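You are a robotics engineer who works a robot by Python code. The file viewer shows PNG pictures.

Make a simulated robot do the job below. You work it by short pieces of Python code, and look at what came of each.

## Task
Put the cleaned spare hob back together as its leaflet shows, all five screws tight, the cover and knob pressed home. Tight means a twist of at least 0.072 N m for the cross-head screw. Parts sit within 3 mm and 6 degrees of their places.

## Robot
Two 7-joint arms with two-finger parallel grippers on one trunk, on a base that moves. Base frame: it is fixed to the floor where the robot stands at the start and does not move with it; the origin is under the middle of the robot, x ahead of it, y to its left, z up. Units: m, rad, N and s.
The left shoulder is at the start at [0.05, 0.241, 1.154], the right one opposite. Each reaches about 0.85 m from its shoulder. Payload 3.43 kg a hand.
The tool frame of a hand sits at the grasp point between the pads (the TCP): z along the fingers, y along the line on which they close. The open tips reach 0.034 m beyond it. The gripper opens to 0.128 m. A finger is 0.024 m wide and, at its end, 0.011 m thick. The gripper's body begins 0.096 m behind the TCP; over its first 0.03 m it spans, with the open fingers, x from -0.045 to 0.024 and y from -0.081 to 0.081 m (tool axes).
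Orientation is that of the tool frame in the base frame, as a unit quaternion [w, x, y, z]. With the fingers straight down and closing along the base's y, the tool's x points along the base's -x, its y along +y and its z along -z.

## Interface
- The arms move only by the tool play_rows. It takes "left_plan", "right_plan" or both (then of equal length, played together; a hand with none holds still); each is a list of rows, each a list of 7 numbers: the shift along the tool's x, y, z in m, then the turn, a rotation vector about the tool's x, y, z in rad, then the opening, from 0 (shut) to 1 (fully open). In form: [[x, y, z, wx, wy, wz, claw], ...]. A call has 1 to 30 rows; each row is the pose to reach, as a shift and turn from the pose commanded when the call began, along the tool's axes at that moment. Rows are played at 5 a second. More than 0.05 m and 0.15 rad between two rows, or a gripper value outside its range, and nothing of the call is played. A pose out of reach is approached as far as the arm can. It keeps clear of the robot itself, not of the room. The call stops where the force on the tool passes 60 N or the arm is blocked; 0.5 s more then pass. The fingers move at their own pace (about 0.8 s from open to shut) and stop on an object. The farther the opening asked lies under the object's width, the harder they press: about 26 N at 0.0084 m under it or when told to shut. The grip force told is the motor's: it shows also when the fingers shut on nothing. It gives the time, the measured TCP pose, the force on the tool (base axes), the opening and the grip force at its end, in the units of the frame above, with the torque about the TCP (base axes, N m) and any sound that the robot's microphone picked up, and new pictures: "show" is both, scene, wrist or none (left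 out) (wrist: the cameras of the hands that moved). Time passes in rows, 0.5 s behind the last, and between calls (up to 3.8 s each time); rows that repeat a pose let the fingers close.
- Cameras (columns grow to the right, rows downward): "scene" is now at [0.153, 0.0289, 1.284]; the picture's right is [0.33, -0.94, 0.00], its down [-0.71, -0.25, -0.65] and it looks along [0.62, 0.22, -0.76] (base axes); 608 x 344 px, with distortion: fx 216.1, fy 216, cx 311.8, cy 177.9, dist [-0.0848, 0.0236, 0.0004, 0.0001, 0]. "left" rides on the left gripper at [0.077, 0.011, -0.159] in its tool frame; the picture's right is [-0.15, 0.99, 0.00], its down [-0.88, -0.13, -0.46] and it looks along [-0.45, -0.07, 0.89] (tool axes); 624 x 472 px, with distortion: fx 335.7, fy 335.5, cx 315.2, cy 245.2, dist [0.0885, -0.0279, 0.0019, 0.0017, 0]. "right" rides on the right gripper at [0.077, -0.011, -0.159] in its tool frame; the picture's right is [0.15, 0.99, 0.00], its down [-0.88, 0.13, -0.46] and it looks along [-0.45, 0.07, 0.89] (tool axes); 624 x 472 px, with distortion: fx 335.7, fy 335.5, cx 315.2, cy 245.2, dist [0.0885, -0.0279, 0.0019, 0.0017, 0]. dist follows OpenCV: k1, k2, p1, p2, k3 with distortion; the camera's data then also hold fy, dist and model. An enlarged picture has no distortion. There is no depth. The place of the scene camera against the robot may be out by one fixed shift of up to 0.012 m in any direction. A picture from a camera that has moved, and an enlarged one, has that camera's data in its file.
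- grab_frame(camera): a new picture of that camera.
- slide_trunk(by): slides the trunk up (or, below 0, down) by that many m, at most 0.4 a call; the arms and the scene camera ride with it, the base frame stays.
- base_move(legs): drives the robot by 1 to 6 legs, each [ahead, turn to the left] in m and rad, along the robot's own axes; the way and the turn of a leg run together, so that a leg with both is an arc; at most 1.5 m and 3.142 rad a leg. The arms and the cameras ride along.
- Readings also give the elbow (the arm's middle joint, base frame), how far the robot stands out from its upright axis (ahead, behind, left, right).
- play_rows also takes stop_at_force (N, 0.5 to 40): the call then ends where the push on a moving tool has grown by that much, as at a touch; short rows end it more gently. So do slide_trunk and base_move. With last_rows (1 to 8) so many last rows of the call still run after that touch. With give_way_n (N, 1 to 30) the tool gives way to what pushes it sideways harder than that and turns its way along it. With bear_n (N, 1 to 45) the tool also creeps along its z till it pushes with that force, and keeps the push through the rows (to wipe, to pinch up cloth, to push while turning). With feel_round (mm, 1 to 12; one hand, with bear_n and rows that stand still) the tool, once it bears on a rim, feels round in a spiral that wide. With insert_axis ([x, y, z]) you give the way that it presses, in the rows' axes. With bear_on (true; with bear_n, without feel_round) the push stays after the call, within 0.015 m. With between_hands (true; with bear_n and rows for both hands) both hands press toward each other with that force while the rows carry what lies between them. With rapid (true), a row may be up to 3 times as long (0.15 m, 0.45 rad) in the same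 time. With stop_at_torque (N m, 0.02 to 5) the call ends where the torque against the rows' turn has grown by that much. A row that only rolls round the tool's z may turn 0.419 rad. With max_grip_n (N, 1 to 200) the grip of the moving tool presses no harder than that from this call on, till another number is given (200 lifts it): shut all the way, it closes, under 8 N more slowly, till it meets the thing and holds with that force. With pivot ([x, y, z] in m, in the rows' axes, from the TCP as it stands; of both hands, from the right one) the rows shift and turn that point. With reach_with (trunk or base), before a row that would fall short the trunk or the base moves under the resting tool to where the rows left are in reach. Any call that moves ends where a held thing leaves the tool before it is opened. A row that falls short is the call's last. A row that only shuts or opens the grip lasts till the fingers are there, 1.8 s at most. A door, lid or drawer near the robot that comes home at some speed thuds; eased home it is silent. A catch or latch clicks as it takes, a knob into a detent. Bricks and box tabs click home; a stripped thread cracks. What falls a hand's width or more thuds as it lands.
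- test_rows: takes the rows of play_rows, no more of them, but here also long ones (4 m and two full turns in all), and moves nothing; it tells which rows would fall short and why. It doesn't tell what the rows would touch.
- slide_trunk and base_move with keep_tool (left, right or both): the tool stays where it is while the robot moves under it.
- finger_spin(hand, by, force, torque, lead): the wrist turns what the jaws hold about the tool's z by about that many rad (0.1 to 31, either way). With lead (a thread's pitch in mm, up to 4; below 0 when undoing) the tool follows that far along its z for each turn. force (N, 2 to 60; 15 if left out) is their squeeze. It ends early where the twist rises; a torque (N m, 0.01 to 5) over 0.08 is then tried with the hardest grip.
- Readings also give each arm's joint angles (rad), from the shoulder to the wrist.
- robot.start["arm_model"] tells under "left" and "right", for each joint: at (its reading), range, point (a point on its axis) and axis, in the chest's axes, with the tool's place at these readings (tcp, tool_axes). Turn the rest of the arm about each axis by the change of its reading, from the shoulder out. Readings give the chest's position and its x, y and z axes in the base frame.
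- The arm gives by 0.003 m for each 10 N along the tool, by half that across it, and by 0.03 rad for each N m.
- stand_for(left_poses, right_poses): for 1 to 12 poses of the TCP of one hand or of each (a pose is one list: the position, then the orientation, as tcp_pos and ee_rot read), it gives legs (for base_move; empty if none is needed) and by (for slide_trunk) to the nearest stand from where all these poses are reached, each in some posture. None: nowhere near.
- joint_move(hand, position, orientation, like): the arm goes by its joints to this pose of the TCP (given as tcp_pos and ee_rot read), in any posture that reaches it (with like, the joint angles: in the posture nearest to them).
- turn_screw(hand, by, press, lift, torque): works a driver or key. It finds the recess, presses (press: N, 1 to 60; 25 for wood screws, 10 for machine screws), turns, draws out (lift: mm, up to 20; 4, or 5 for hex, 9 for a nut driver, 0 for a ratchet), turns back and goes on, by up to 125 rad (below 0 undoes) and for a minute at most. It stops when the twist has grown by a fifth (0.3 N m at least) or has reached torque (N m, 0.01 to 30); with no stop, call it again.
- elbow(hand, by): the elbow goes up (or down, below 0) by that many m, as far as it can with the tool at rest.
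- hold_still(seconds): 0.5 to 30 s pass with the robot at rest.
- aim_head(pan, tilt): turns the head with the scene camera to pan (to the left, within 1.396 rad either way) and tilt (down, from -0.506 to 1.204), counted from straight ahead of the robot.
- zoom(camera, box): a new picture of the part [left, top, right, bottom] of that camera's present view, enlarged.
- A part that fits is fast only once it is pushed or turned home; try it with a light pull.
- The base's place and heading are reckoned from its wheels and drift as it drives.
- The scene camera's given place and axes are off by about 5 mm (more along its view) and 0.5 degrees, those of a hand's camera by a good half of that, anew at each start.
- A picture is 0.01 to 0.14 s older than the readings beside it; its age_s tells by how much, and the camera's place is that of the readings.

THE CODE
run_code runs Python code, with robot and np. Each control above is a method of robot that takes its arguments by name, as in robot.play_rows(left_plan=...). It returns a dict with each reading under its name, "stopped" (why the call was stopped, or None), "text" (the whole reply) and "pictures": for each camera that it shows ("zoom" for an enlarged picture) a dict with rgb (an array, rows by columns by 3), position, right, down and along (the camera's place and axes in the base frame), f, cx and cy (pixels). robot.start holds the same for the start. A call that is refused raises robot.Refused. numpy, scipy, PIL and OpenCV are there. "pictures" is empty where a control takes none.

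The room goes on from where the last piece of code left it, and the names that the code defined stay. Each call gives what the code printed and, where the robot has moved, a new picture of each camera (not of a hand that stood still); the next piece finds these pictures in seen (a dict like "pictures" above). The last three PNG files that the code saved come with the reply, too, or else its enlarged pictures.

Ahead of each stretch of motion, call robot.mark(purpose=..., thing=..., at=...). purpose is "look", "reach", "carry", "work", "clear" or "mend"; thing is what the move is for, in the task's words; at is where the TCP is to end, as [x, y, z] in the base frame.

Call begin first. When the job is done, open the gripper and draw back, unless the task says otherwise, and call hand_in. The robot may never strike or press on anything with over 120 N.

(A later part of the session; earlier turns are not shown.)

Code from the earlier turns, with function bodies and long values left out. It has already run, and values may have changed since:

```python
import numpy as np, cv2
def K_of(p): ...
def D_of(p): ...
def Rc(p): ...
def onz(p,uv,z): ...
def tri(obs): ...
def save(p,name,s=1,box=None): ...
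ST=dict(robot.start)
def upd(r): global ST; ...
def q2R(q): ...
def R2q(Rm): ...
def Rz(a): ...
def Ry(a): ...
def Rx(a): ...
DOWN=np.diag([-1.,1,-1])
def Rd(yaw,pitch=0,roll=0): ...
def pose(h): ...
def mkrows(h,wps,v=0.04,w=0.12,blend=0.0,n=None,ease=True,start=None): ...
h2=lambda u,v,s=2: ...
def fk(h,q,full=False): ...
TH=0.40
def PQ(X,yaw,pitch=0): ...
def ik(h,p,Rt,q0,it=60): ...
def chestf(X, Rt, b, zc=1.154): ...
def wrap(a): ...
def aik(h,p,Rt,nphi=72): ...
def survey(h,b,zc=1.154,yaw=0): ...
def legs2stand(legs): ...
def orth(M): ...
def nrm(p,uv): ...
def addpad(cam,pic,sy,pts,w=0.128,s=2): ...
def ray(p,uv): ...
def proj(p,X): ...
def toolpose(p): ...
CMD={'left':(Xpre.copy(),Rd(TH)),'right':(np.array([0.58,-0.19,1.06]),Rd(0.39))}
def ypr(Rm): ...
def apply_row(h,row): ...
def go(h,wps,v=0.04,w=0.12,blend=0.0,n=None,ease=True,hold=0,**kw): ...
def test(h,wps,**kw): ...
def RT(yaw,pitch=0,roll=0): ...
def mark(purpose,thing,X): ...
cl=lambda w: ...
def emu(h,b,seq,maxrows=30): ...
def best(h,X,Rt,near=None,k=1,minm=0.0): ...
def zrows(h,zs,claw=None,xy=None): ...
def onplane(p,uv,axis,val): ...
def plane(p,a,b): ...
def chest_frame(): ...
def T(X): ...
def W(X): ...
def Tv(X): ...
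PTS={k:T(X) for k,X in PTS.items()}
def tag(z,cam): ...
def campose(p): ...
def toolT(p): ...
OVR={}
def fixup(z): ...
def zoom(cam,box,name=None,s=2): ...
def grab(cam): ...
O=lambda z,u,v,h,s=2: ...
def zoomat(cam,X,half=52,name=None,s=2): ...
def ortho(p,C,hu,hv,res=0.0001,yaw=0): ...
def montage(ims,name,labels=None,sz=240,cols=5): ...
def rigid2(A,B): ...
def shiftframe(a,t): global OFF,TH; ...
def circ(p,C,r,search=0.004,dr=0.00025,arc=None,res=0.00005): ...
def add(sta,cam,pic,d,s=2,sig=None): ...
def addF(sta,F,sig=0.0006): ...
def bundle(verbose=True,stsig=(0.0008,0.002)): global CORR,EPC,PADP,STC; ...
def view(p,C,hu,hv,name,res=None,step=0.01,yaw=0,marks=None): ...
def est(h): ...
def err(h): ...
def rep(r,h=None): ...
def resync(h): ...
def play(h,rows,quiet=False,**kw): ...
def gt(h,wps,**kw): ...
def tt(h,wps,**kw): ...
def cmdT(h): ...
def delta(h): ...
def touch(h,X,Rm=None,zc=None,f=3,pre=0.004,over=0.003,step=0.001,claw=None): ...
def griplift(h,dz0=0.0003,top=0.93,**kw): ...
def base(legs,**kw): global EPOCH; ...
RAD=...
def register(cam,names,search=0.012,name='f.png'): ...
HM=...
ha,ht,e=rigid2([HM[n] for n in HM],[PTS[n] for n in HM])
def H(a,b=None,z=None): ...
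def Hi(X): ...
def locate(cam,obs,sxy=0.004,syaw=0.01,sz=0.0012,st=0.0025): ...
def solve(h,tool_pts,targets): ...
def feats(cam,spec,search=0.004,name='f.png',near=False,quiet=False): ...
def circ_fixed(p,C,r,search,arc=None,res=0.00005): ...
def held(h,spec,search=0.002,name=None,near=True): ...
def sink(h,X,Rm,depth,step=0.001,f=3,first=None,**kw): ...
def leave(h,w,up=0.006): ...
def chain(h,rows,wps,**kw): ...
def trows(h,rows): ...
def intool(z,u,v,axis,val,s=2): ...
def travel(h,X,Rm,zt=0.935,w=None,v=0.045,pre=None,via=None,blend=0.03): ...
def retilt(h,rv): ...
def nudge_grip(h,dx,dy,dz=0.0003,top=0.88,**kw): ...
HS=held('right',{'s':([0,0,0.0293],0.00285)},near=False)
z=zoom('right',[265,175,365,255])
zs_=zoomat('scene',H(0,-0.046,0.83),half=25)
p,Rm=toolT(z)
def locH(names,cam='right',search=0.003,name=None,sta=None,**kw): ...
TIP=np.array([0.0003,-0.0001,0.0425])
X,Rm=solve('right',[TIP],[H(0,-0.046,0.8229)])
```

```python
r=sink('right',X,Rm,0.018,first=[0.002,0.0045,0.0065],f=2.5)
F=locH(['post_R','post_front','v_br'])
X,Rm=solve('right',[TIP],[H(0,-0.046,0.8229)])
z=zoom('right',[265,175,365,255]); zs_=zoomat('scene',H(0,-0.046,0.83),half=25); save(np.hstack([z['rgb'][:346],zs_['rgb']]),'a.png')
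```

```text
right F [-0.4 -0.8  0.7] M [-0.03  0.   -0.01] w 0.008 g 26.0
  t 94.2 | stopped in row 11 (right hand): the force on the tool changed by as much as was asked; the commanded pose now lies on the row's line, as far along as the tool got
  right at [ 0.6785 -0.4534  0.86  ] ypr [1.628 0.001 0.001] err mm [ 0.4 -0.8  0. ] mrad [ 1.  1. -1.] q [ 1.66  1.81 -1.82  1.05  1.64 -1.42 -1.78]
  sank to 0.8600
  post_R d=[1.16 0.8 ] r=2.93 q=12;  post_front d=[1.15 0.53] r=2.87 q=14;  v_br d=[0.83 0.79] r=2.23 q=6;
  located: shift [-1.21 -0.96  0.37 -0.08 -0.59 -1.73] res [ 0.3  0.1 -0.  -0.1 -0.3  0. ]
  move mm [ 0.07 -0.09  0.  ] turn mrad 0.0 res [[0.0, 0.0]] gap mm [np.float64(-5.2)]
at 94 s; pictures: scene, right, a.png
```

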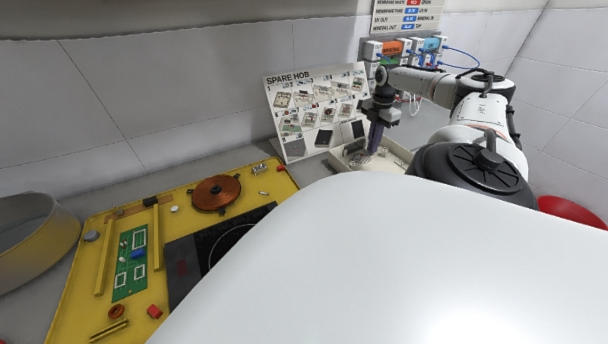

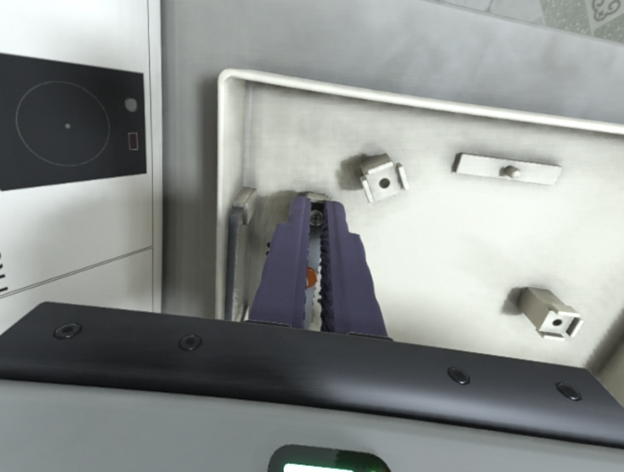

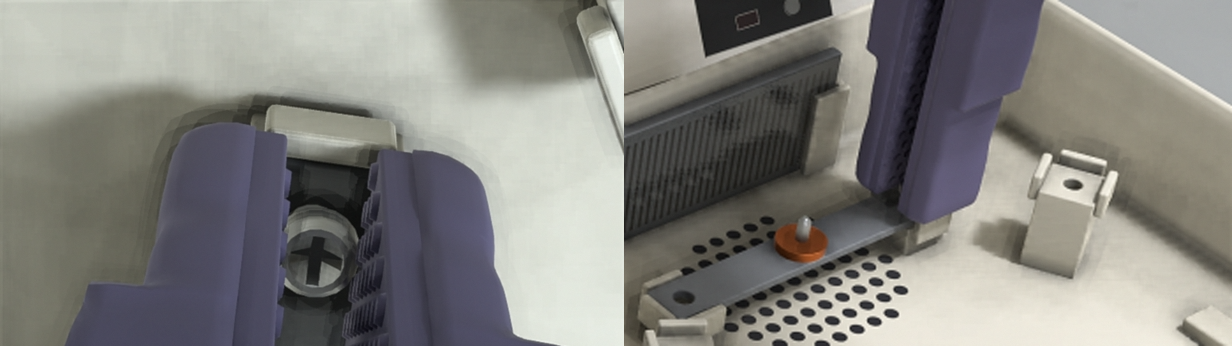

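```python
c=cmdT('right'); mark('clear','screw',W(c+[0,0,0.03]))
rows=zrows('right',[c[2]+0.0006])+zrows('right',[c[2]+0.0006],claw=cl(0.016))+zrows('right',[c[2]+0.008,c[2]+0.028],claw=cl(0.016))
r=play('right',rows)
F=locH(['post_R','post_front'])
z=zoomat('right',H(0,-0.046,0.83),half=52); zs_=zoomat('scene',H(0,-0.046,0.83),half=16); save(np.hstack([z['rgb'][60:406],zs_['rgb']]),'a.png')
```

```text
right F [ 0.1 -0.1  0.3] M [ 0.02 -0.03  0.02] w 0.0159 g 0.0
  t 95.8 | 
  right at [ 0.6788 -0.454   0.8893] ypr [ 1.629  0.002 -0.   ] err mm [ 0.7 -1.4  1.3] mrad [ 2. -0. -0.] q [ 1.66  1.82 -1.71  1.06  1.58 -1.51 -1.78]
  post_R d=[0.94 0.23] r=2.94 q=12;  post_front d=[ 0.68 -0.37] r=2.89 q=13;
  located: shift [-1.08 -0.42  0.02 -0.02  0.12 -4.14] res [ 0. -0. -0.  0.]
at 96 s; pictures: scene, right, a.png
```

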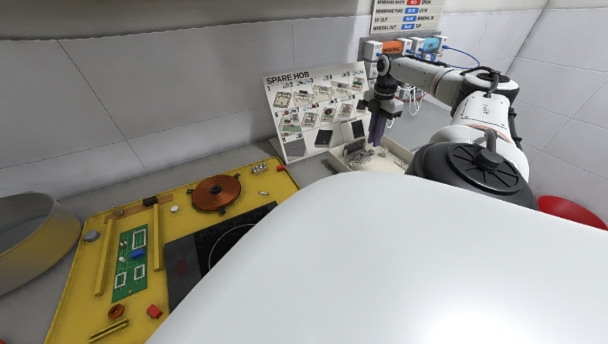

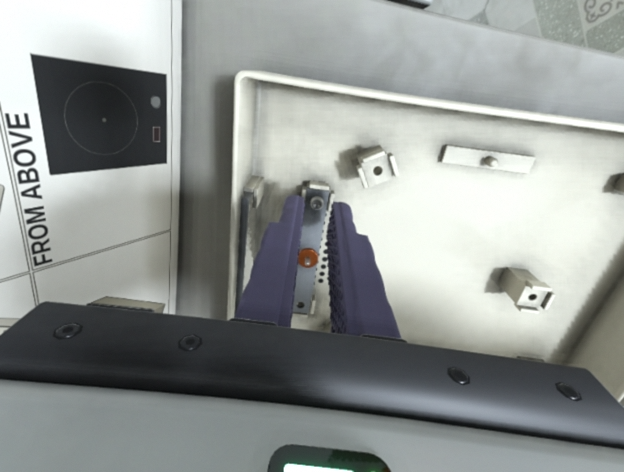

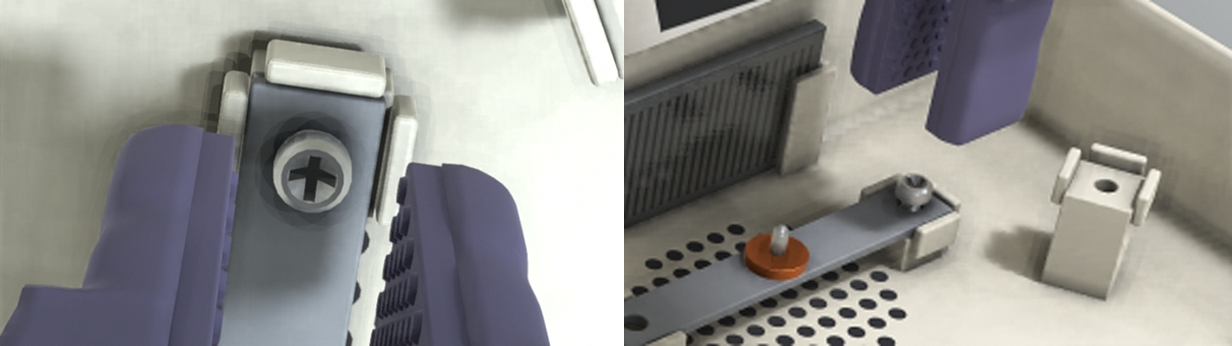

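```python
def pick_screw(n,yaw=np.pi/2,via=None):
    sc=PTS[n]; mark('reach','screw',W([sc[0],sc[1],0.85]))
    travel('right',[sc[0],sc[1],0.863],RT(yaw),zt=0.925,w=0.016,via=via)
    F=feats('right',{n:0.00285},search=0.003,name='f.png'); dl,dy=delta('right'); Xs=F[n][2]
    r=touch('right',[Xs[0]-dl[0],Xs[1]-dl[1],0.8497-dl[2]],None,pre=0.003)
    z=grab('right'); p,Rm=toolT(z); s=held('right',{'s':([0,0,0.029],0.00285)},near=False,name='g.png')['s']
    assert r['stopped'] and np.abs(s[:2]).max()<0.002
    return s
def carry_screw(s,Xh,yaw,zt=0.925,via=None):
    mark('carry','screw',W(Xh+[0,0,-0.012]))
    p,Rm=CMD['right']; xy=p+Rm@[s[0],s[1],0]; z0=cmdT('right')[2]+0.0003
    r=play('right',zrows('right',[z0],xy=xy)+zrows('right',[z0],claw=0.0,xy=xy)+zrows('right',[z0+0.003,z0+0.012,z0+0.028],claw=0.0,xy=xy))
    assert 0.0065<ST['right_gripper_width']<0.0095
    s=held('right',{'s':([0,0,0.0293],0.00285)},near=False,name='g.png',search=0.0012)['s']
    travel('right',Xh,RT(yaw),zt=zt,via=via); return s
s=pick_screw('sc2')
s=carry_screw(s,H(0,0.046,0.873),ha+np.pi/2)
F=locH(['post_R','post_front','v_br','v_fr','v_b2r','v_f2r'],name='f.png')
TIP=s+[0,0,0.0132]; X,Rm=solve('right',[TIP],[H(0,0.046,0.8229)])
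z=zoom('right',[265,175,365,255]); zs_=zoomat('scene',H(0,0.046,0.83),half=25); save(np.hstack([z['rgb'][:346],zs_['rgb']]),'a.png')
```

```text
21 rows: every row is in reach
right F [-0.1 -0.1 -0.5] M [-0.   -0.01 -0.01] w 0.0159 g 0.1
  t 100.5 | 
  right at [0.4076 0.3209 0.8648] ypr [ 1.573 -0.004  0.002] err mm [0.9 0.1 1.8] mrad [-4.  2.  2.] q [ 1.55  0.14 -1.69  1.59  1.55 -1.45  0.48]
  sc2        [0.4068 0.3209 0.8205] d=[0.1  0.08] r=2.83 q=7.8
right F [ 0.3  0.3 -0.7] M [ 0.   -0.02 -0.02] w 0.0159 g 0.1
  t 102.2 | stopped in row 6 (right hand): the force on the tool changed by as much as was asked; the commanded pose now lies on the row's line, as far along as the tool got
  right at [0.4069 0.3212 0.8498] ypr [ 1.573 -0.002  0.001] err mm [0.9 0.2 0. ] mrad [-2.  1.  2.] q [ 1.52  0.14 -1.7   1.59  1.52 -1.43  0.48]
{'s': [0.57, -0.46, 29.0]}
right F [-0.2  0.8  0.5] M [-0.02 -0.01  0.01] w 0.008 g 26.2
  t 104.0 | 
  right at [0.4079 0.3185 0.878 ] ypr [ 1.572 -0.003  0.002] err mm [ 1.3 -1.9 -0.1] mrad [-3.  1.  1.] q [ 1.56  0.15 -1.66  1.6   1.56 -1.48  0.48]
{'s': [-0.05, -0.2, 29.3]}
19 rows: every row is in reach
right F [-0.2  0.3 -0.7] M [ 0.    0.   -0.02] w 0.0079 g 26.3
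  t 108.3 | 
  right at [ 0.6719 -0.365   0.8729] ypr [ 1.63  -0.002  0.002] err mm [ 0.1 -1.7 -0.1] mrad [-2.  2.  1.] q [ 1.62  1.85 -1.72  1.42  1.57 -1.47 -1.46]
  v_br d=[0.63 1.03] r=2.28 q=13;  v_fr d=[0.77 0.86] r=2.28 q=15;  v_b2r d=[0.69 1.04] r=2.28 q=13;  v_f2r d=[0.8  0.91] r=2.27 q=15;
  located: shift [-0.72 -1.01  0.4  -0.06  0.1  -3.05] res [-0.1 -0.   0.   0.1 -0.  -0.1  0.1  0. ]
  move mm [0.24 3.26 0.  ] turn mrad 0.0 res [[0.0, 0.0]] gap mm [np.float64(7.9)]
at 108 s; pictures: scene, right, g.png, f.png, a.png
```

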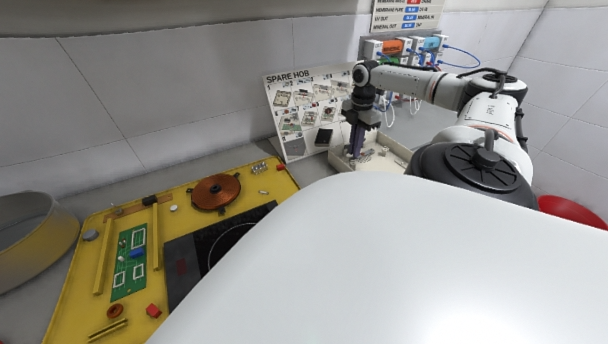

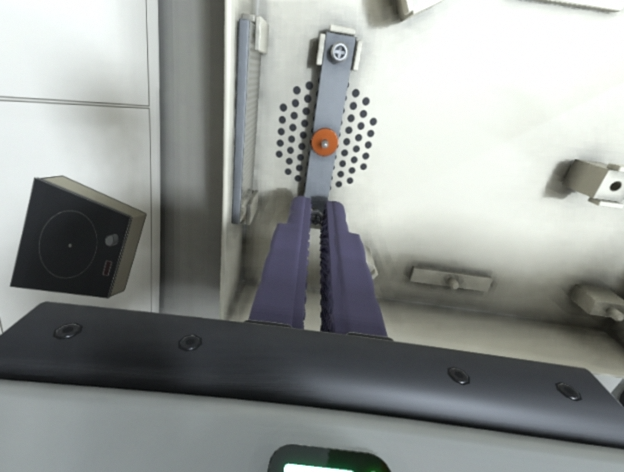

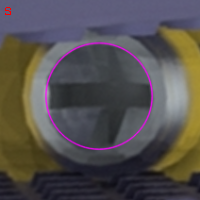

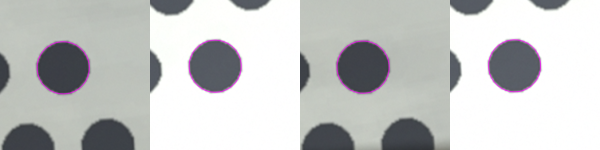

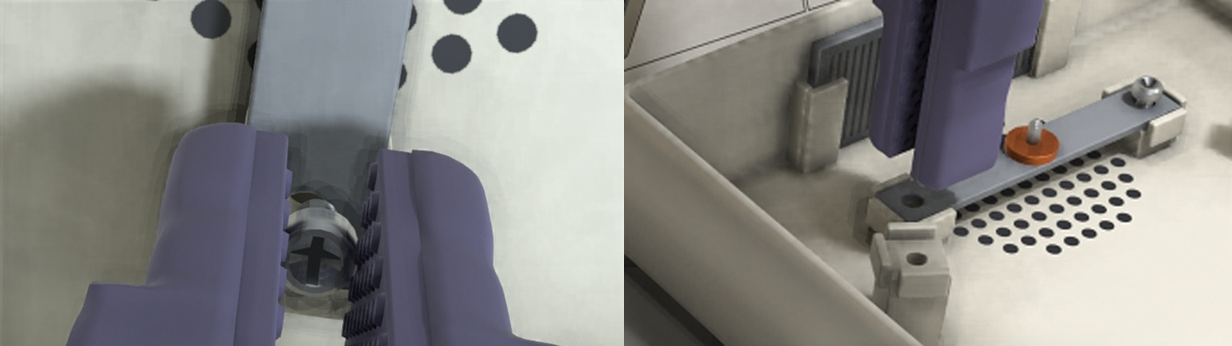

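```python
r=sink('right',X,Rm,0.018,first=[0.002,0.004,0.006],f=2.5)
F=locH(['v_br','v_fr','v_b2r','v_f2r'])
X,Rm=solve('right',[TIP],[H(0,0.046,0.8229)])
p,_=toolT(grab('right'))
if p[2]<0.8615:
    c=cmdT('right'); mark('clear','screw',W(c+[0,0,0.03]))
    rows=zrows('right',[c[2]+0.0006])+zrows('right',[c[2]+0.0006],claw=cl(0.016))+zrows('right',[c[2]+0.008,c[2]+0.028],claw=cl(0.016))
    r=play('right',rows)
F=locH(['v_br','v_fr','v_b2r','v_f2r'])
zScL=zoomat('right',H(0,0.046,0.83),half=52); zScR=zoomat('right',H(0,-0.046,0.83),half=52); zs_=zoomat('scene',H(0,0.0,0.83),half=22)
save(np.hstack([zScL['rgb'][60:406,150:470],zScR['rgb'][:346,150:470],zs_['rgb']]),'a.png')
```

```text
right F [ 0.1 -1.   0.7] M [-0.02  0.02  0.  ] w 0.0079 g 26.4
  t 110.9 | stopped in row 10 (right hand): the force on the tool changed by as much as was asked; the commanded pose now lies on the row's line, as far along as the tool got
  right at [ 0.672  -0.3616  0.8619] ypr [ 1.629 -0.     0.004] err mm [-0.1 -1.6  0. ] mrad [-1.  4.  0.] q [ 1.61  1.84 -1.75  1.42  1.58 -1.43 -1.45]
  sank to 0.8619
  v_br d=[0.93 1.71] r=2.28 q=13;  v_fr d=[0.95 1.28] r=2.28 q=15;  v_b2r d=[1.02 1.63] r=2.29 q=14;  v_f2r d=[1.04 1.33] r=2.29 q=15;
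  located: shift [-1.04 -1.55 -0.02 -0.14  0.11 -7.05] res [-0.  -0.2 -0.1  0.1  0.   0.   0.1  0.1]
  move mm [-0.08  0.21  0.  ] turn mrad 0.0 res [[0.0, 0.0]] gap mm [np.float64(-3.3)]
  v_br d=[0.93 1.71] r=2.28 q=14;  v_fr d=[0.95 1.28] r=2.29 q=15;  v_b2r d=[1.02 1.63] r=2.29 q=13;  v_f2r d=[1.05 1.33] r=2.29 q=14;
  located: shift [-1.04 -1.54 -0.02 -0.14  0.11 -7.02] res [-0.  -0.2 -0.1  0.1  0.   0.1  0.1  0.1]
at 111 s; pictures: scene, right, a.png
```

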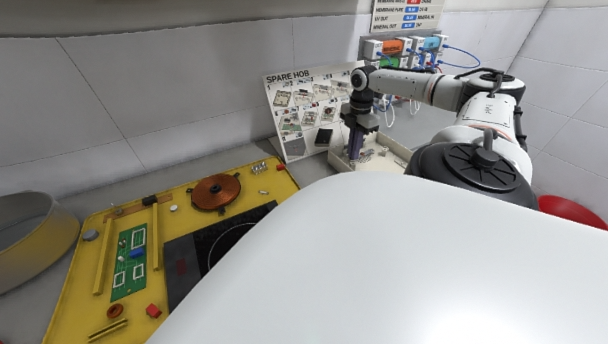

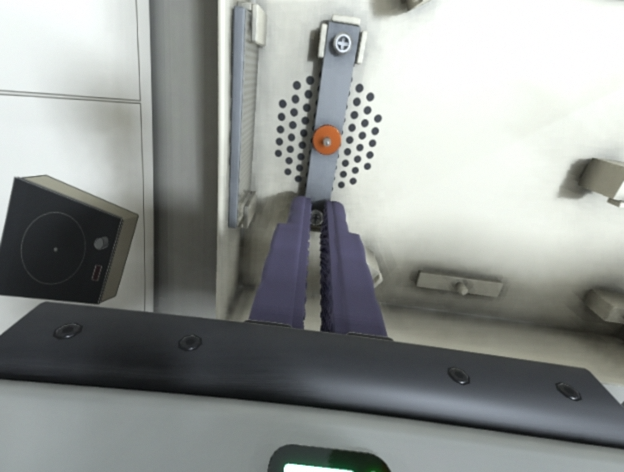

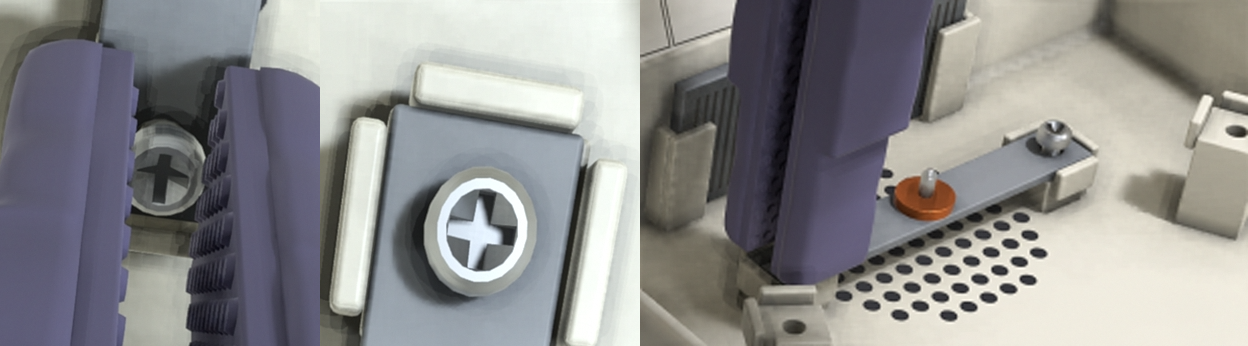

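```python
zScR0=z_prev=zScR
c=cmdT('right'); mark('clear','screw',W(c+[0,0,0.03]))
rows=zrows('right',[c[2]+0.0003])+zrows('right',[c[2]+0.0003],claw=cl(0.016))+zrows('right',[c[2]+0.008,c[2]+0.028],claw=cl(0.016))
r=play('right',rows)
F=locH(['v_br','v_fr','v_b2r','v_f2r','v_bl','v_fl','post_R','post_front'])
for zz in (0.829,0.832):
    F=feats('right',{'L':(H(0,0.046,zz),0.00285),'R':(H(0,-0.046,zz),0.00285)},search=0.003,name='f.png',quiet=True); print(zz,[Hi(F[n][2])*1000 for n in F])
zs_=zoomat('scene',H(0,0.0,0.83),half=18,name='a.png',s=2)
```

```text
right F [ 0.1 -0.2  0.6] M [-0.02 -0.   -0.03] w 0.0159 g 0.0
  t 112.4 | 
  right at [ 0.6718 -0.3615  0.8899] ypr [ 1.628 -0.     0.001] err mm [-0.3 -1.5 -0. ] mrad [-0.  1. -1.] q [ 1.62  1.86 -1.66  1.43  1.57 -1.52 -1.45]
  v_br d=[0.78 1.78] r=2.28 q=14;  v_fr d=[0.84 1.53] r=2.27 q=15;  v_b2r d=[0.85 1.74] r=2.28 q=13;  v_f2r d=[0.89 1.57] r=2.28 q=14;  v_bl d=[0.67 1.77] r=2.28 q=14;  v_fl d=[0.72 1.5 ] r=2.28 q=15;  post_front d=[0.77 0.77] r=2.90 q=14;
  located: shift [-0.94 -1.64  0.01 -0.29 -0.16 -5.11] res [-0.2  0.   0.1 -0.1 -0.1  0.1  0.1 -0.2  0.   0.1  0.2  0.  -0.1  0.1]
0.829 [array([  0.2663,  46.1624, 829.    ]), array([ -0.0769, -46.1445, 829.    ])]
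0.832 [array([  0.0958,  45.1203, 832.    ]), array([  0.0629, -45.9645, 832.    ])]
at 112 s; pictures: scene, right, f.png, a.png
```

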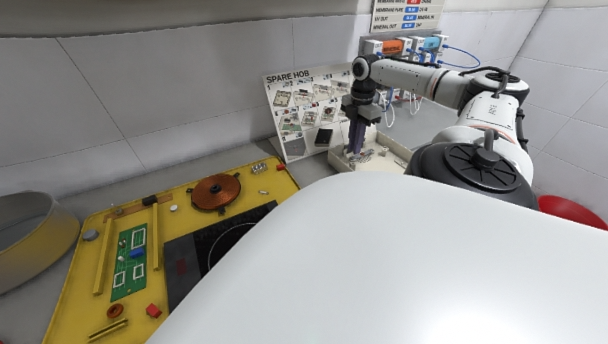

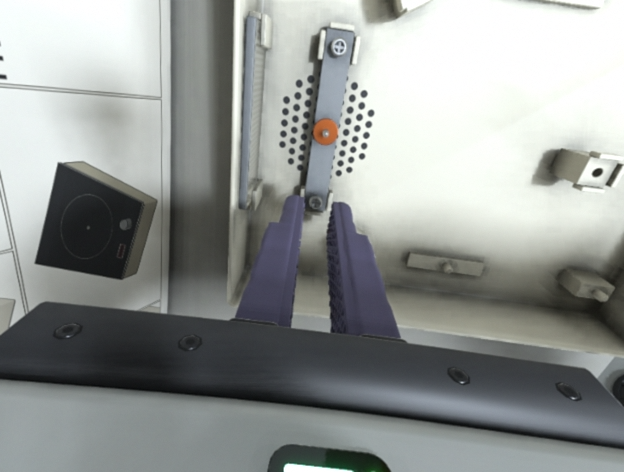

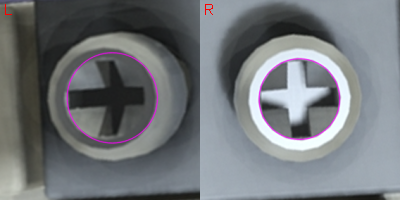

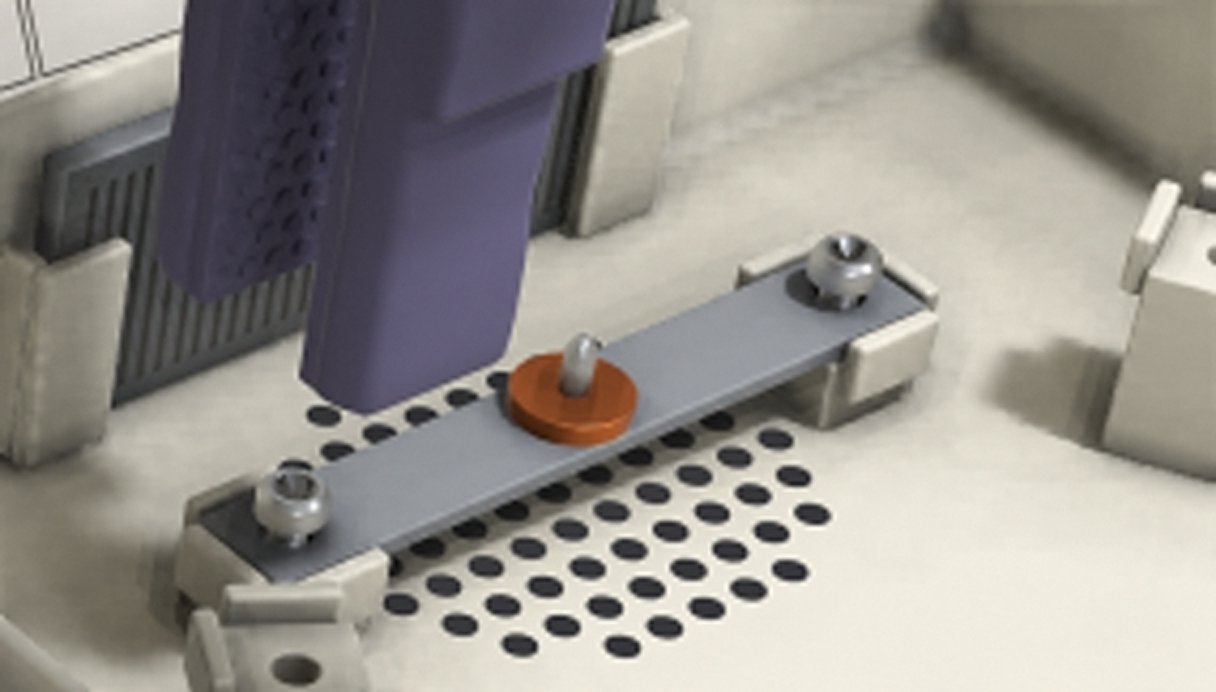

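```python
def mk2(wl,wr,v=0.04,w=0.11,blend=0.03):
    cv=lambda wps:[(None if x[0] is None else W(x[0]),x[1],None if len(x)<3 or x[2] is None else cl(x[2])) for x in wps]
    a=mkrows('left',cv(wl),v,w,blend,start=CMD['left']); b=mkrows('right',cv(wr),v,w,blend,start=CMD['right']); n=max(len(a),len(b))
    return mkrows('left',cv(wl),v,w,blend,n=n,start=CMD['left']),mkrows('right',cv(wr),v,w,blend,n=n,start=CMD['right'])
def test2(a,b):
    t=robot.test_rows(left_plan=a,right_plan=b)['text']; print(len(a),'rows:',t); return t.startswith('every row')
def play2(a,b,**kw):
    r=upd(robot.play_rows(left_plan=a,right_plan=b,**kw)); apply_row('left',a[-1]); apply_row('right',b[-1]); rep(r); err('left'); err('right')
    if r['stopped']:
        for h in CMD: CMD[h]=est(h)
    return r
print('L now',cmdT('left'),ypr(Rz(-TH)@CMD['left'][1]))
yL=-0.45; HO=np.array([0.47,0.12,1.02])       # where the left pads hold the driver's axis
RLh=RT(yL,np.pi/2-0.087); XLh=HO-(Rz(-TH)@RLh)@[0,0,0.0182]
RRh=RT(yL+np.pi/2)
wl=[(XLh,RLh)]; wr=[([0.66,-0.34,0.95],None),([0.56,-0.1,1.10],None),([HO[0],HO[1],1.125],RRh,0.050)]
a,b=mk2(wl,wr); test2(a,b)
tt('right',wr+[([HO[0],HO[1],1.0275],None)])
print(best('right',W([HO[0],HO[1],1.125]),RRh,np.array(ST['right_joint angles']),1,0.1),best('left',W(XLh),RLh,np.array(ST['left_joint angles']),1,0.1))
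```

```text
L now [0.2545 0.4494 1.0698] [-0.4914  1.4838 -0.    ]
17 rows: left hand would fall short: row 5, 6, 7, 8, 9, 10, 11, 12, 13, 14, 15, 16, 17 (row 5: joint 3, 4, 5 at its end (1 is at the shoulder); short by 0.017 m and 0.0 rad; another posture of the arm reaches the last pose; with reach_with the robot looks for a place from which the rows are in reach)
every row is in reach
[(np.float64(0.2422949938177732), array([ 2.2445,  0.7721, -1.6364,  1.9457,  2.1735, -1.7648,  0.6995]), array([ 0.2353, -0.4431,  0.1462]))] [(np.float64(0.10081803338095474), array([ 1.6986,  0.1861, -2.0843,  2.3101,  2.7615,  1.1045, -1.1169]), array([0.3566, 0.2813, 0.0295]))]
at 112 s; pictures: scene
```

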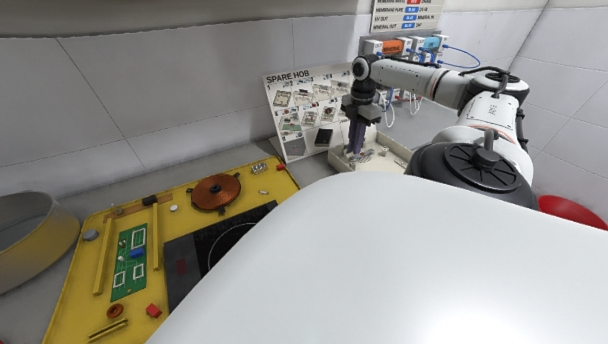

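```python
for HOx,yL in [([0.47,0.12,1.02],-0.9),([0.48,0.20,1.02],-0.9),([0.50,0.22,1.02],-0.6),([0.46,0.22,1.02],-1.1),([0.48,0.26,1.02],-0.75)]:
    HO=np.array(HOx); RLh=RT(yL,np.pi/2-0.087); XLh=HO-(Rz(-TH)@RLh)@[0,0,0.0182]; RRh=RT(yL+np.pi/2)
    wl=[(XLh,RLh)]; wr=[([0.66,-0.34,0.95],None),([0.57,-0.08,1.09],None),([HO[0],HO[1],1.125],RRh,0.050)]
    print(HOx,yL); a,b=mk2(wl,wr); test2(a,b)
    print(best('left',W(XLh),RLh,np.array(ST['left_joint angles']),1,0.1))
save(np.zeros((8,8,3),np.uint8),'a.png')
```

```text
[0.47, 0.12, 1.02] -0.9
19 rows: left hand would fall short: row 5, 6, 7, 8, 9, 10, 11, 12, 13, 14, 15, 16, 17, 18, 19 (row 5: joint 3, 5 at its end (1 is at the shoulder); short by 0.017 m and 0.017 rad; another posture of the arm reaches the last pose; with reach_with the robot looks for a place from which the rows are in reach)
[(np.float64(0.2139152660533239), array([ 1.3402,  0.5135, -1.6942,  2.078 ,  2.6484,  0.0915, -1.3611]), array([ 0.3218,  0.3761, -0.0663]))]
[0.48, 0.2, 1.02] -0.9
19 rows: left hand would fall short: row 5, 6, 7, 8, 9, 10, 11, 12, 13, 14, 15, 16, 17, 18, 19 (row 5: joint 3, 5 at its end (1 is at the shoulder); short by 0.017 m and 0.017 rad; another posture of the arm reaches the last pose; with reach_with the robot looks for a place from which the rows are in reach)
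right hand would fall short: row 19 (row 19: joint 2 at its end (1 is at the shoulder); short by 0.015 m and 0.035 rad; another posture of the arm reaches the last pose; with reach_with the robot looks for a place from which the rows are in reach)
[(np.float64(0.24150337336934458), array([ 1.2265,  0.6833, -1.5164,  1.9799,  2.6208, -0.2103, -1.3733]), array([ 0.2885,  0.4213, -0.0844]))]
[0.5, 0.22, 1.02] -0.6
18 rows: left hand would fall short: row 5, 6, 7, 8, 9, 10, 11, 12, 13, 14, 15, 16, 17, 18 (row 5: joint 3, 5 at its end (1 is at the shoulder); short by 0.017 m and 0.0 rad; another posture of the arm reaches the last pose; with reach_with the robot looks for a place from which the rows are in reach)
right hand would fall short: row 17, 18 (row 17: joint 2 at its end (1 is at the shoulder); short by 0.013 m and 0.017 rad; another posture of the arm reaches the last pose; with reach_with the robot looks for a place from which the rows are in reach)
[(np.float64(0.13421472040237292), array([ 1.3372,  0.6818, -1.688 ,  2.1319,  2.7281,  0.2776, -1.4244]), array([ 0.2958,  0.421 , -0.0609]))]
[0.46, 0.22, 1.02] -1.1
21 rows: left hand would fall short: row 5, 6, 7, 8, 9, 10, 11, 12, 13, 14, 15, 16, 17, 18, 19, 20, 21 (row 5: joint 3, 5 at its end (1 is at the shoulder); short by 0.009 m and 0.017 rad; another posture of the arm reaches the last pose; with reach_with the robot looks for a place from which the rows are in reach)
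right hand would fall short: row 20, 21 (row 20: joint 2 at its end (1 is at the shoulder); short by 0.025 m and 0.087 rad; another posture of the arm reaches the last pose; with reach_with the robot looks for a place from which the rows are in reach)
[(np.float64(0.16713985951082622), array([ 1.1775,  0.6951, -1.4078,  1.8265,  2.6952, -0.597 , -1.4688]), array([ 0.2828,  0.4245, -0.0931]))]
[0.48, 0.26, 1.02] -0.75
20 rows: left hand would fall short: row 5, 6, 7, 8, 9, 10, 11, 12, 13, 14, 15, 16, 17, 18, 19, 20 (row 5: joint 3, 5 at its end (1 is at the shoulder); short by 0.007 m and 0.0 rad; another posture of the arm reaches the last pose; with reach_with the robot looks for a place from which the rows are in reach)
right hand would fall short: row 18, 19, 20 (row 18: joint 2 at its end (1 is at the shoulder); short by 0.018 m and 0.035 rad; another posture of the arm reaches the last pose; with reach_with the robot looks for a place from which the rows are in reach)
[(np.float64(0.283449621198518), array([ 1.1876,  0.8236, -1.4736,  2.0333,  2.5789, -0.1517, -1.3328]), array([ 0.2597,  0.455 , -0.0824]))]
at 112 s; pictures: scene, a.png
```

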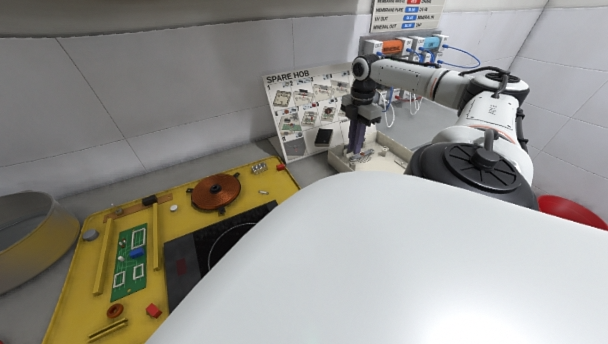

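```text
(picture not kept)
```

```python
def handover_poses(HO,yL,tilt):
    "driver's butt leans by tilt along yL, away from the left hand"
    RLh=RT(yL,np.pi/2-0.087-tilt); ML=Rz(-TH)@RLh; XLh=HO-ML@[0,0,0.0182]
    ax=ML@np.array([np.cos(0.087),0,np.sin(0.087)])      # toward the tip
    RRh=Rz(TH)@Rz(yL)@Ry(tilt)@Rz(np.pi/2)@DOWN
    assert np.allclose((Rz(-TH)@RRh)[:,2],ax,atol=1e-3),((Rz(-TH)@RRh)[:,2],ax)
    return XLh,RLh,ax,RRh
for HOx,yL,tl in [([0.46,0.12,1.0],-0.9,0.35),([0.46,0.12,1.0],-0.9,0.55),([0.46,0.16,1.0],-0.7,0.5),([0.44,0.16,1.0],-1.1,0.5)]:
    HO=np.array(HOx); XLh,RLh,ax,RRh=handover_poses(HO,yL,tl)
    wl=[(XLh,RLh)]; wr=[([0.66,-0.34,0.95],None),(HO-0.107*ax,RRh,0.050)]
    print(HOx,yL,tl); a,b=mk2(wl,wr); test2(a,b); tt('right',wr+[(HO-0.0075*ax,None)])
    print(best('left',W(XLh),RLh,np.array(ST['left_joint angles']),1,0.1),best('right',W(HO-0.107*ax),RRh,np.array(ST['right_joint angles']),1,0.1))
```

```text
[0.46, 0.12, 1.0] -0.9 0.35
15 rows: every row is in reach
every row is in reach
[(np.float64(0.18091653419765175), array([ 1.9892,  0.3155, -2.113 ,  2.1194,  2.6814,  0.1633, -0.8784]), array([0.3283, 0.321 , 0.1125]))] [(np.float64(0.4320759676057173), array([ 2.1694,  1.1255, -1.6525,  2.0447,  2.2329, -1.5751,  0.9365]), array([ 0.1761, -0.5123,  0.084 ]))]
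[0.46, 0.12, 1.0] -0.9 0.55
15 rows: every row is in reach
every row is in reach
[(np.float64(0.3659126309432108), array([ 2.2561,  0.1543, -2.1997,  2.0641,  2.1342,  0.0421, -0.0622]), array([0.2965, 0.2728, 0.1863]))] [(np.float64(0.48144769287440203), array([ 2.0121,  1.2969, -1.5641,  2.0318,  2.2859, -1.5197,  0.7765]), array([ 0.1432, -0.5341,  0.0442]))]
[0.46, 0.16, 1.0] -0.7 0.5
16 rows: every row is in reach
every row is in reach
[(np.float64(0.1513416513526784), array([ 2.356 ,  0.1649, -2.323 ,  2.2002,  2.711 ,  0.2785, -0.5065]), array([0.2776, 0.2776, 0.2082]))] [(np.float64(0.4782516607182543), array([ 2.0357,  1.0472, -1.6429,  1.8659,  2.3067, -1.5289,  0.6254]), array([ 0.2047, -0.4996,  0.0759]))]
[0.44, 0.16, 1.0] -1.1 0.5
16 rows: every row is in reach
every row is in reach
[(np.float64(0.17229683638754922), array([ 1.9896,  0.4391, -2.0464,  2.0023,  2.69  , -0.3062, -1.0085]), array([0.317 , 0.3568, 0.1088]))] [(np.float64(0.34928367112121306), array([ 1.7656,  1.1783, -1.2115,  2.164 ,  2.128 , -1.4931,  1.2369]), array([ 0.1819, -0.5204,  0.0332]))]
at 112 s; pictures: scene
```

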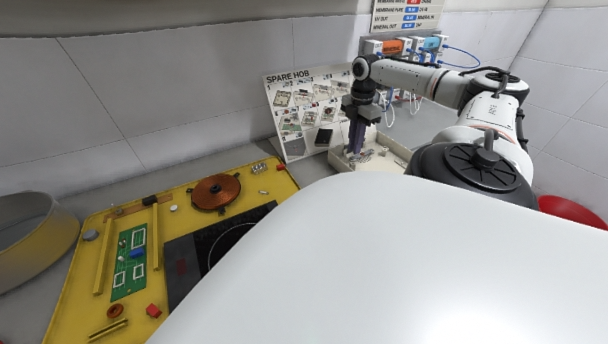

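```python
HO=np.array([0.46,0.12,1.0]); XLh,RLh,AX,RRh=handover_poses(HO,-0.9,0.55)
wl=[(XLh,RLh)]; wr=[([0.665,-0.35,0.945],None),(HO-0.115*AX,RRh,0.050)]
a,b=mk2(wl,wr); assert test2(a,b)
mark('reach','screwdriver',W(HO-0.0075*AX))
r=play2(a,b)
zh1=zoom('right',[230,90,410,260],'a.png',1.5); zh2=zoom('left',[200,0,440,330],'b.png',2)
```

```text
15 rows: every row is in reach
left F [-0.2  0.4 -0.4] M [-0.02  0.02  0.  ] w 0.033 g 25.8
right F [ 0.3  0.3 -0.3] M [-0.02 -0.    0.  ] w 0.0499 g 0.1
  t 116.7 | 
  left at [0.4518 0.1315 1.0116] ypr [-0.895  0.934 -0.002] err mm [ 0.9 -0.   0.7] mrad [-1.  1.  3.] q [ 2.25  0.16 -2.19  2.07  2.34  0.04 -0.27]
  right at [0.4982 0.0716 1.0969] ypr [ 0.667 -0.005  0.552] err mm [ 0.8 -1.3 -1.2] mrad [-1.  6. -4.] q [ 1.82  1.29 -1.32  2.01  2.26 -1.59  0.81]
at 117 s; pictures: scene, right, left, a.png, b.png
```

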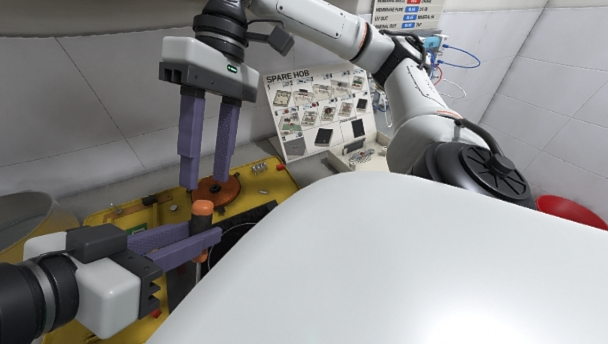

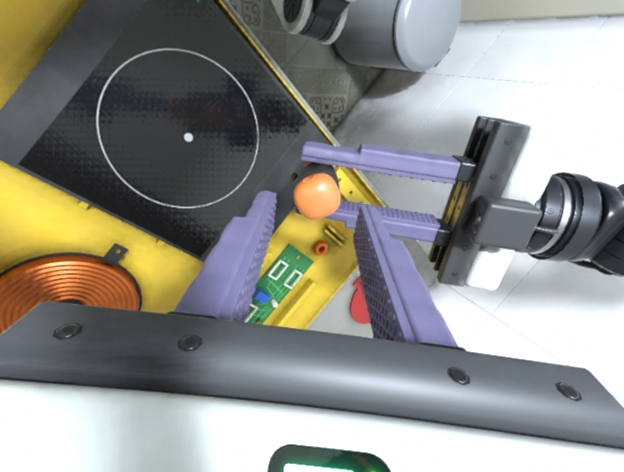

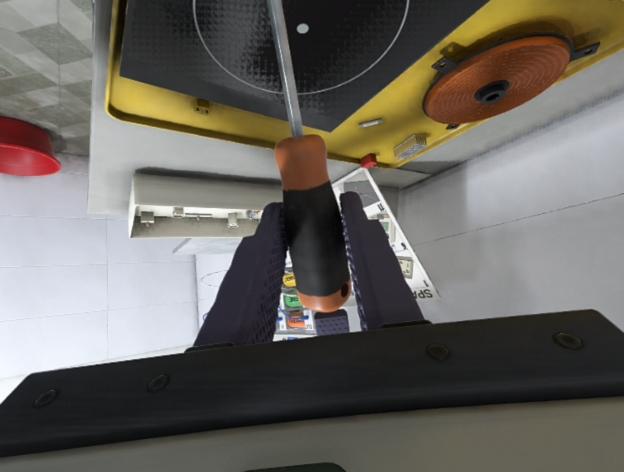

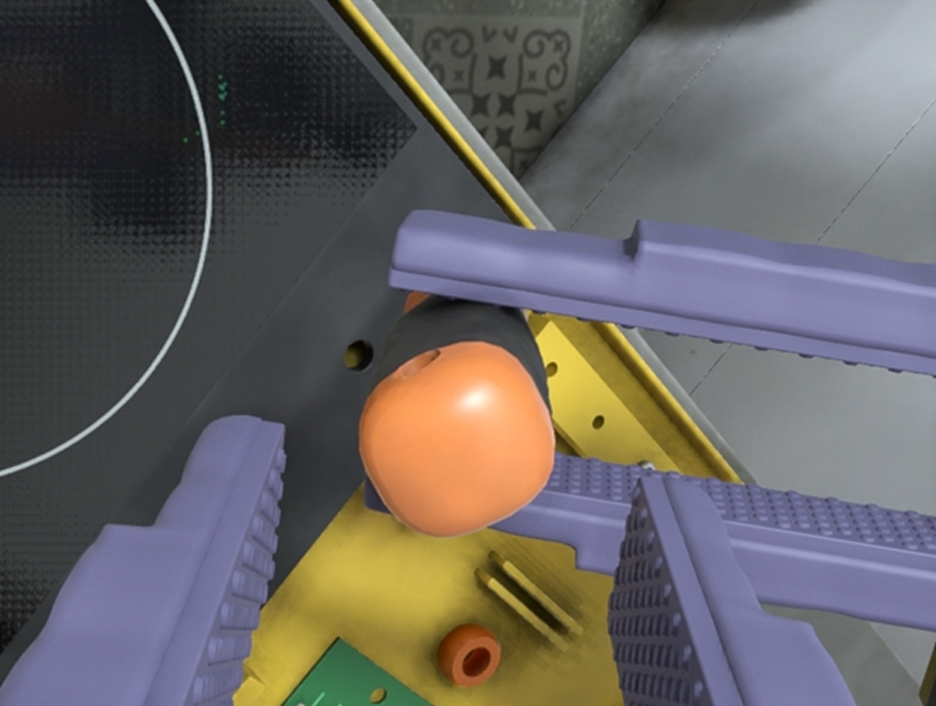

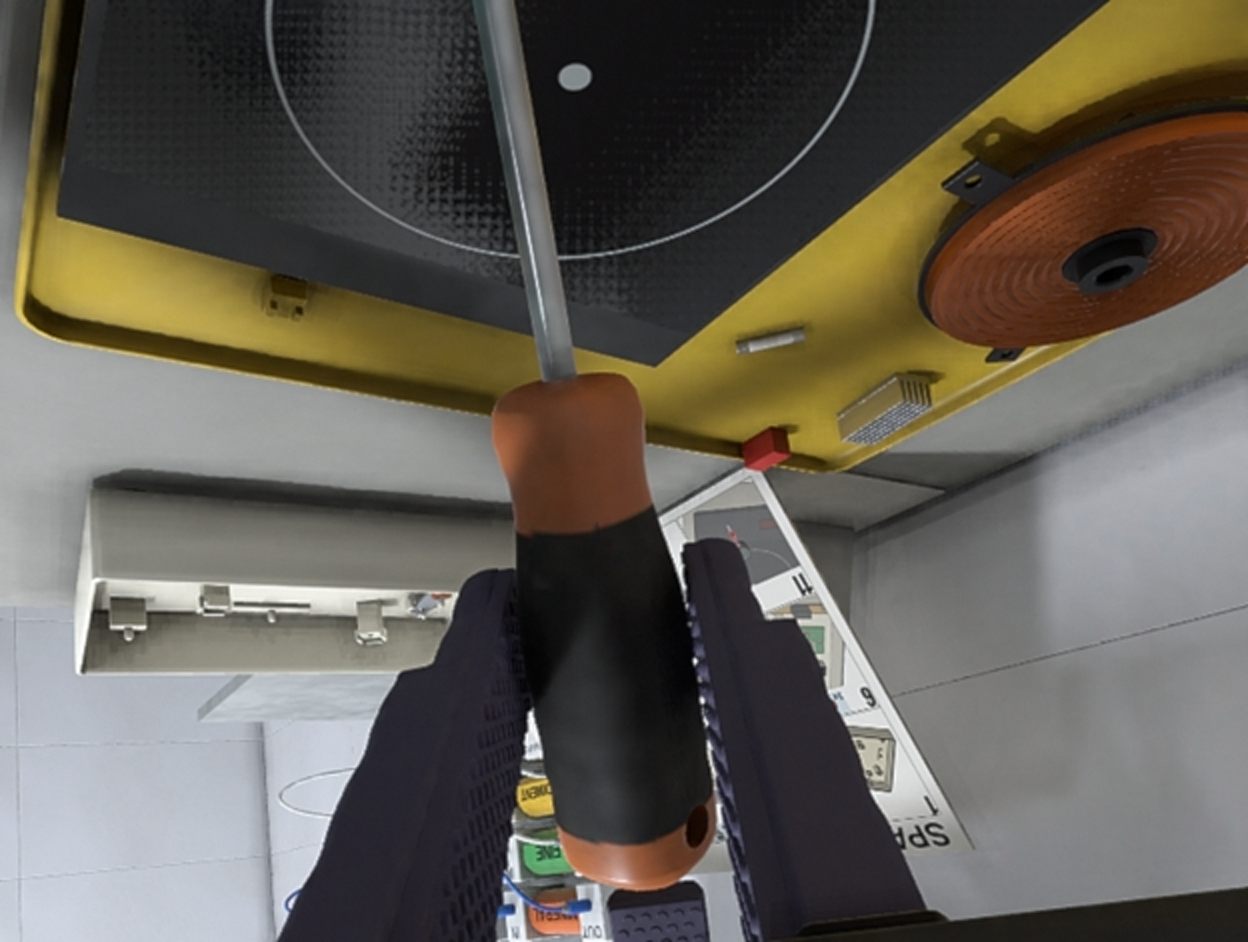

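```python
pL,ML=toolT(zh2); pR,MR=toolT(zh1)
L2R=lambda x: MR.T@(pL+ML@np.array(x)-pR)
print('butt in R',intool(zh1,457,438,2,0.073,1.5)*1000,'width',(intool(zh1,555,445,2,0.075,1.5)-intool(zh1,360,430,2,0.075,1.5))*1000)
print('L fingertip pad corner in R (seen)',intool(zh1,391,287,2,0.104,1.5)*1000,' predicted',L2R([-0.012,-0.0176,0.034])*1000,L2R([-0.012,0.0176,0.034])*1000)
for n,a,b,zt in [('shaft top',(473,0),(514,0),0.027),('shaft root',(541,378),(574,374),0.0228),('bulb',(493,420),(645,405),0.022),('belly',(520,640),(690,615),0.018),('rear',(560,835),(714,805),0.0145)]:
    A,B=intool(zh2,*a,2,zt),intool(zh2,*b,2,zt); print(n,((A+B)/2*1000).round(2),'dia %.2f'%(np.linalg.norm(A-B)*1000),'in R',(L2R((A+B)/2)*1000).round(1))
print('scene shaft'); zh3=zoom('scene',[150,175,260,290],'a.png',2)
```

```text
butt in R [ 0.5464  0.7013 73.    ] width [ 2.3926 33.9448  0.    ]
L fingertip pad corner in R (seen) [ 17.3574 -14.3449 104.    ]  predicted [ 15.3455 -14.5227 102.824 ] [-19.853  -14.1993 102.8426]
shaft top [105.53  -1.6   27.  ] dia 6.33 in R [ -0.4   2.7 219.3]
shaft root [49.63 -1.22 22.8 ] dia 5.87 in R [ -0.9   2.1 163.3]
bulb [43.26 -0.26 22.  ] dia 27.30 in R [ -1.8   2.4 156.9]
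belly [ 2.8 -0.  18. ] dia 33.33 in R [ -2.1   2.9 116.2]
rear [-40.18   0.2   14.5 ] dia 33.16 in R [-2.3  2.6 73.1]
scene shaft
at 117 s; pictures: a.png
```

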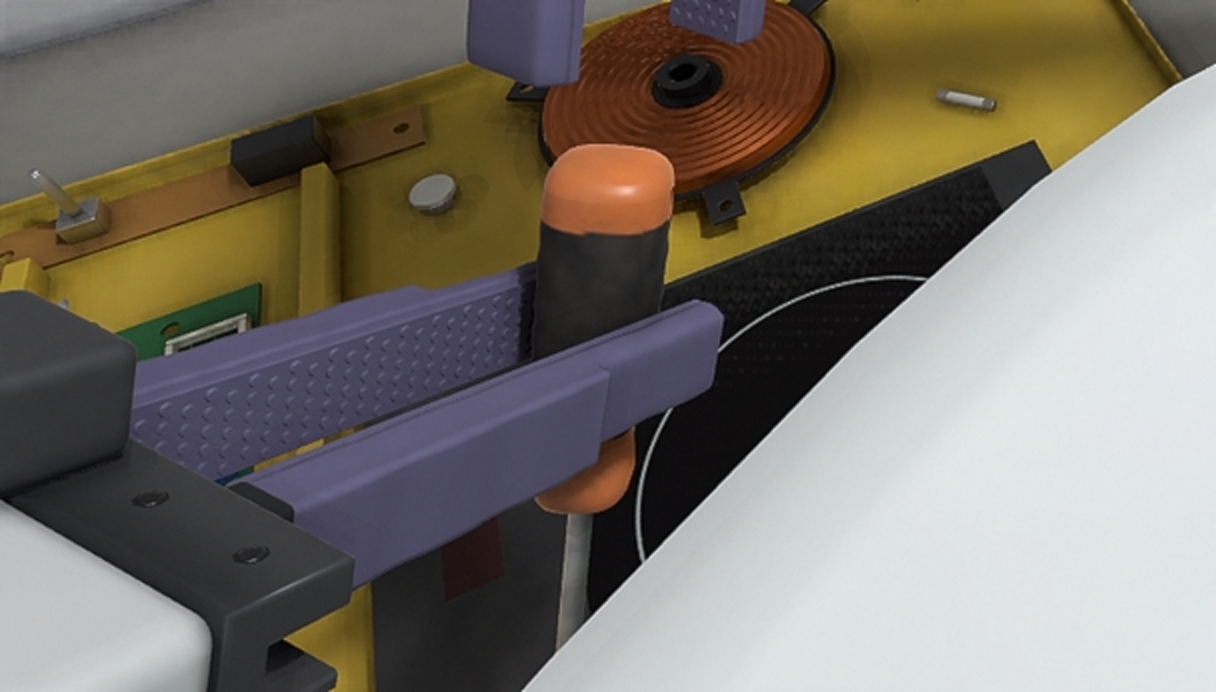

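```python
p,Rm=CMD['right']; Xt=p+Rm@[0.0010,0.0007,0.1087]; Rt=Rm@Ry(0.013)
r=go('right',[(p+Rm@[0.0005,0.0007,0.04],Rt,None),(Xt,None,cl(0.044))],v=0.022)
a=zoom('right',[220,60,420,330])['rgb']; b=zoom('left',[200,60,440,330])['rgb']; save(np.hstack([a,b]),'a.png')
```

```text
right F [-0.   0.2 -0.5] M [-0.02 -0.04 -0.01] w 0.0445 g 0.0
  t 118.3 | 
  right at [0.461  0.1152 1.0051] ypr [ 0.677 -0.009  0.55 ] err mm [ 0.1 -2.1 -0.6] mrad [ 1. -1. -0.] q [ 1.63  1.24 -1.41  2.19  2.06 -1.31  0.88]
at 118 s; pictures: scene, right, a.png
```

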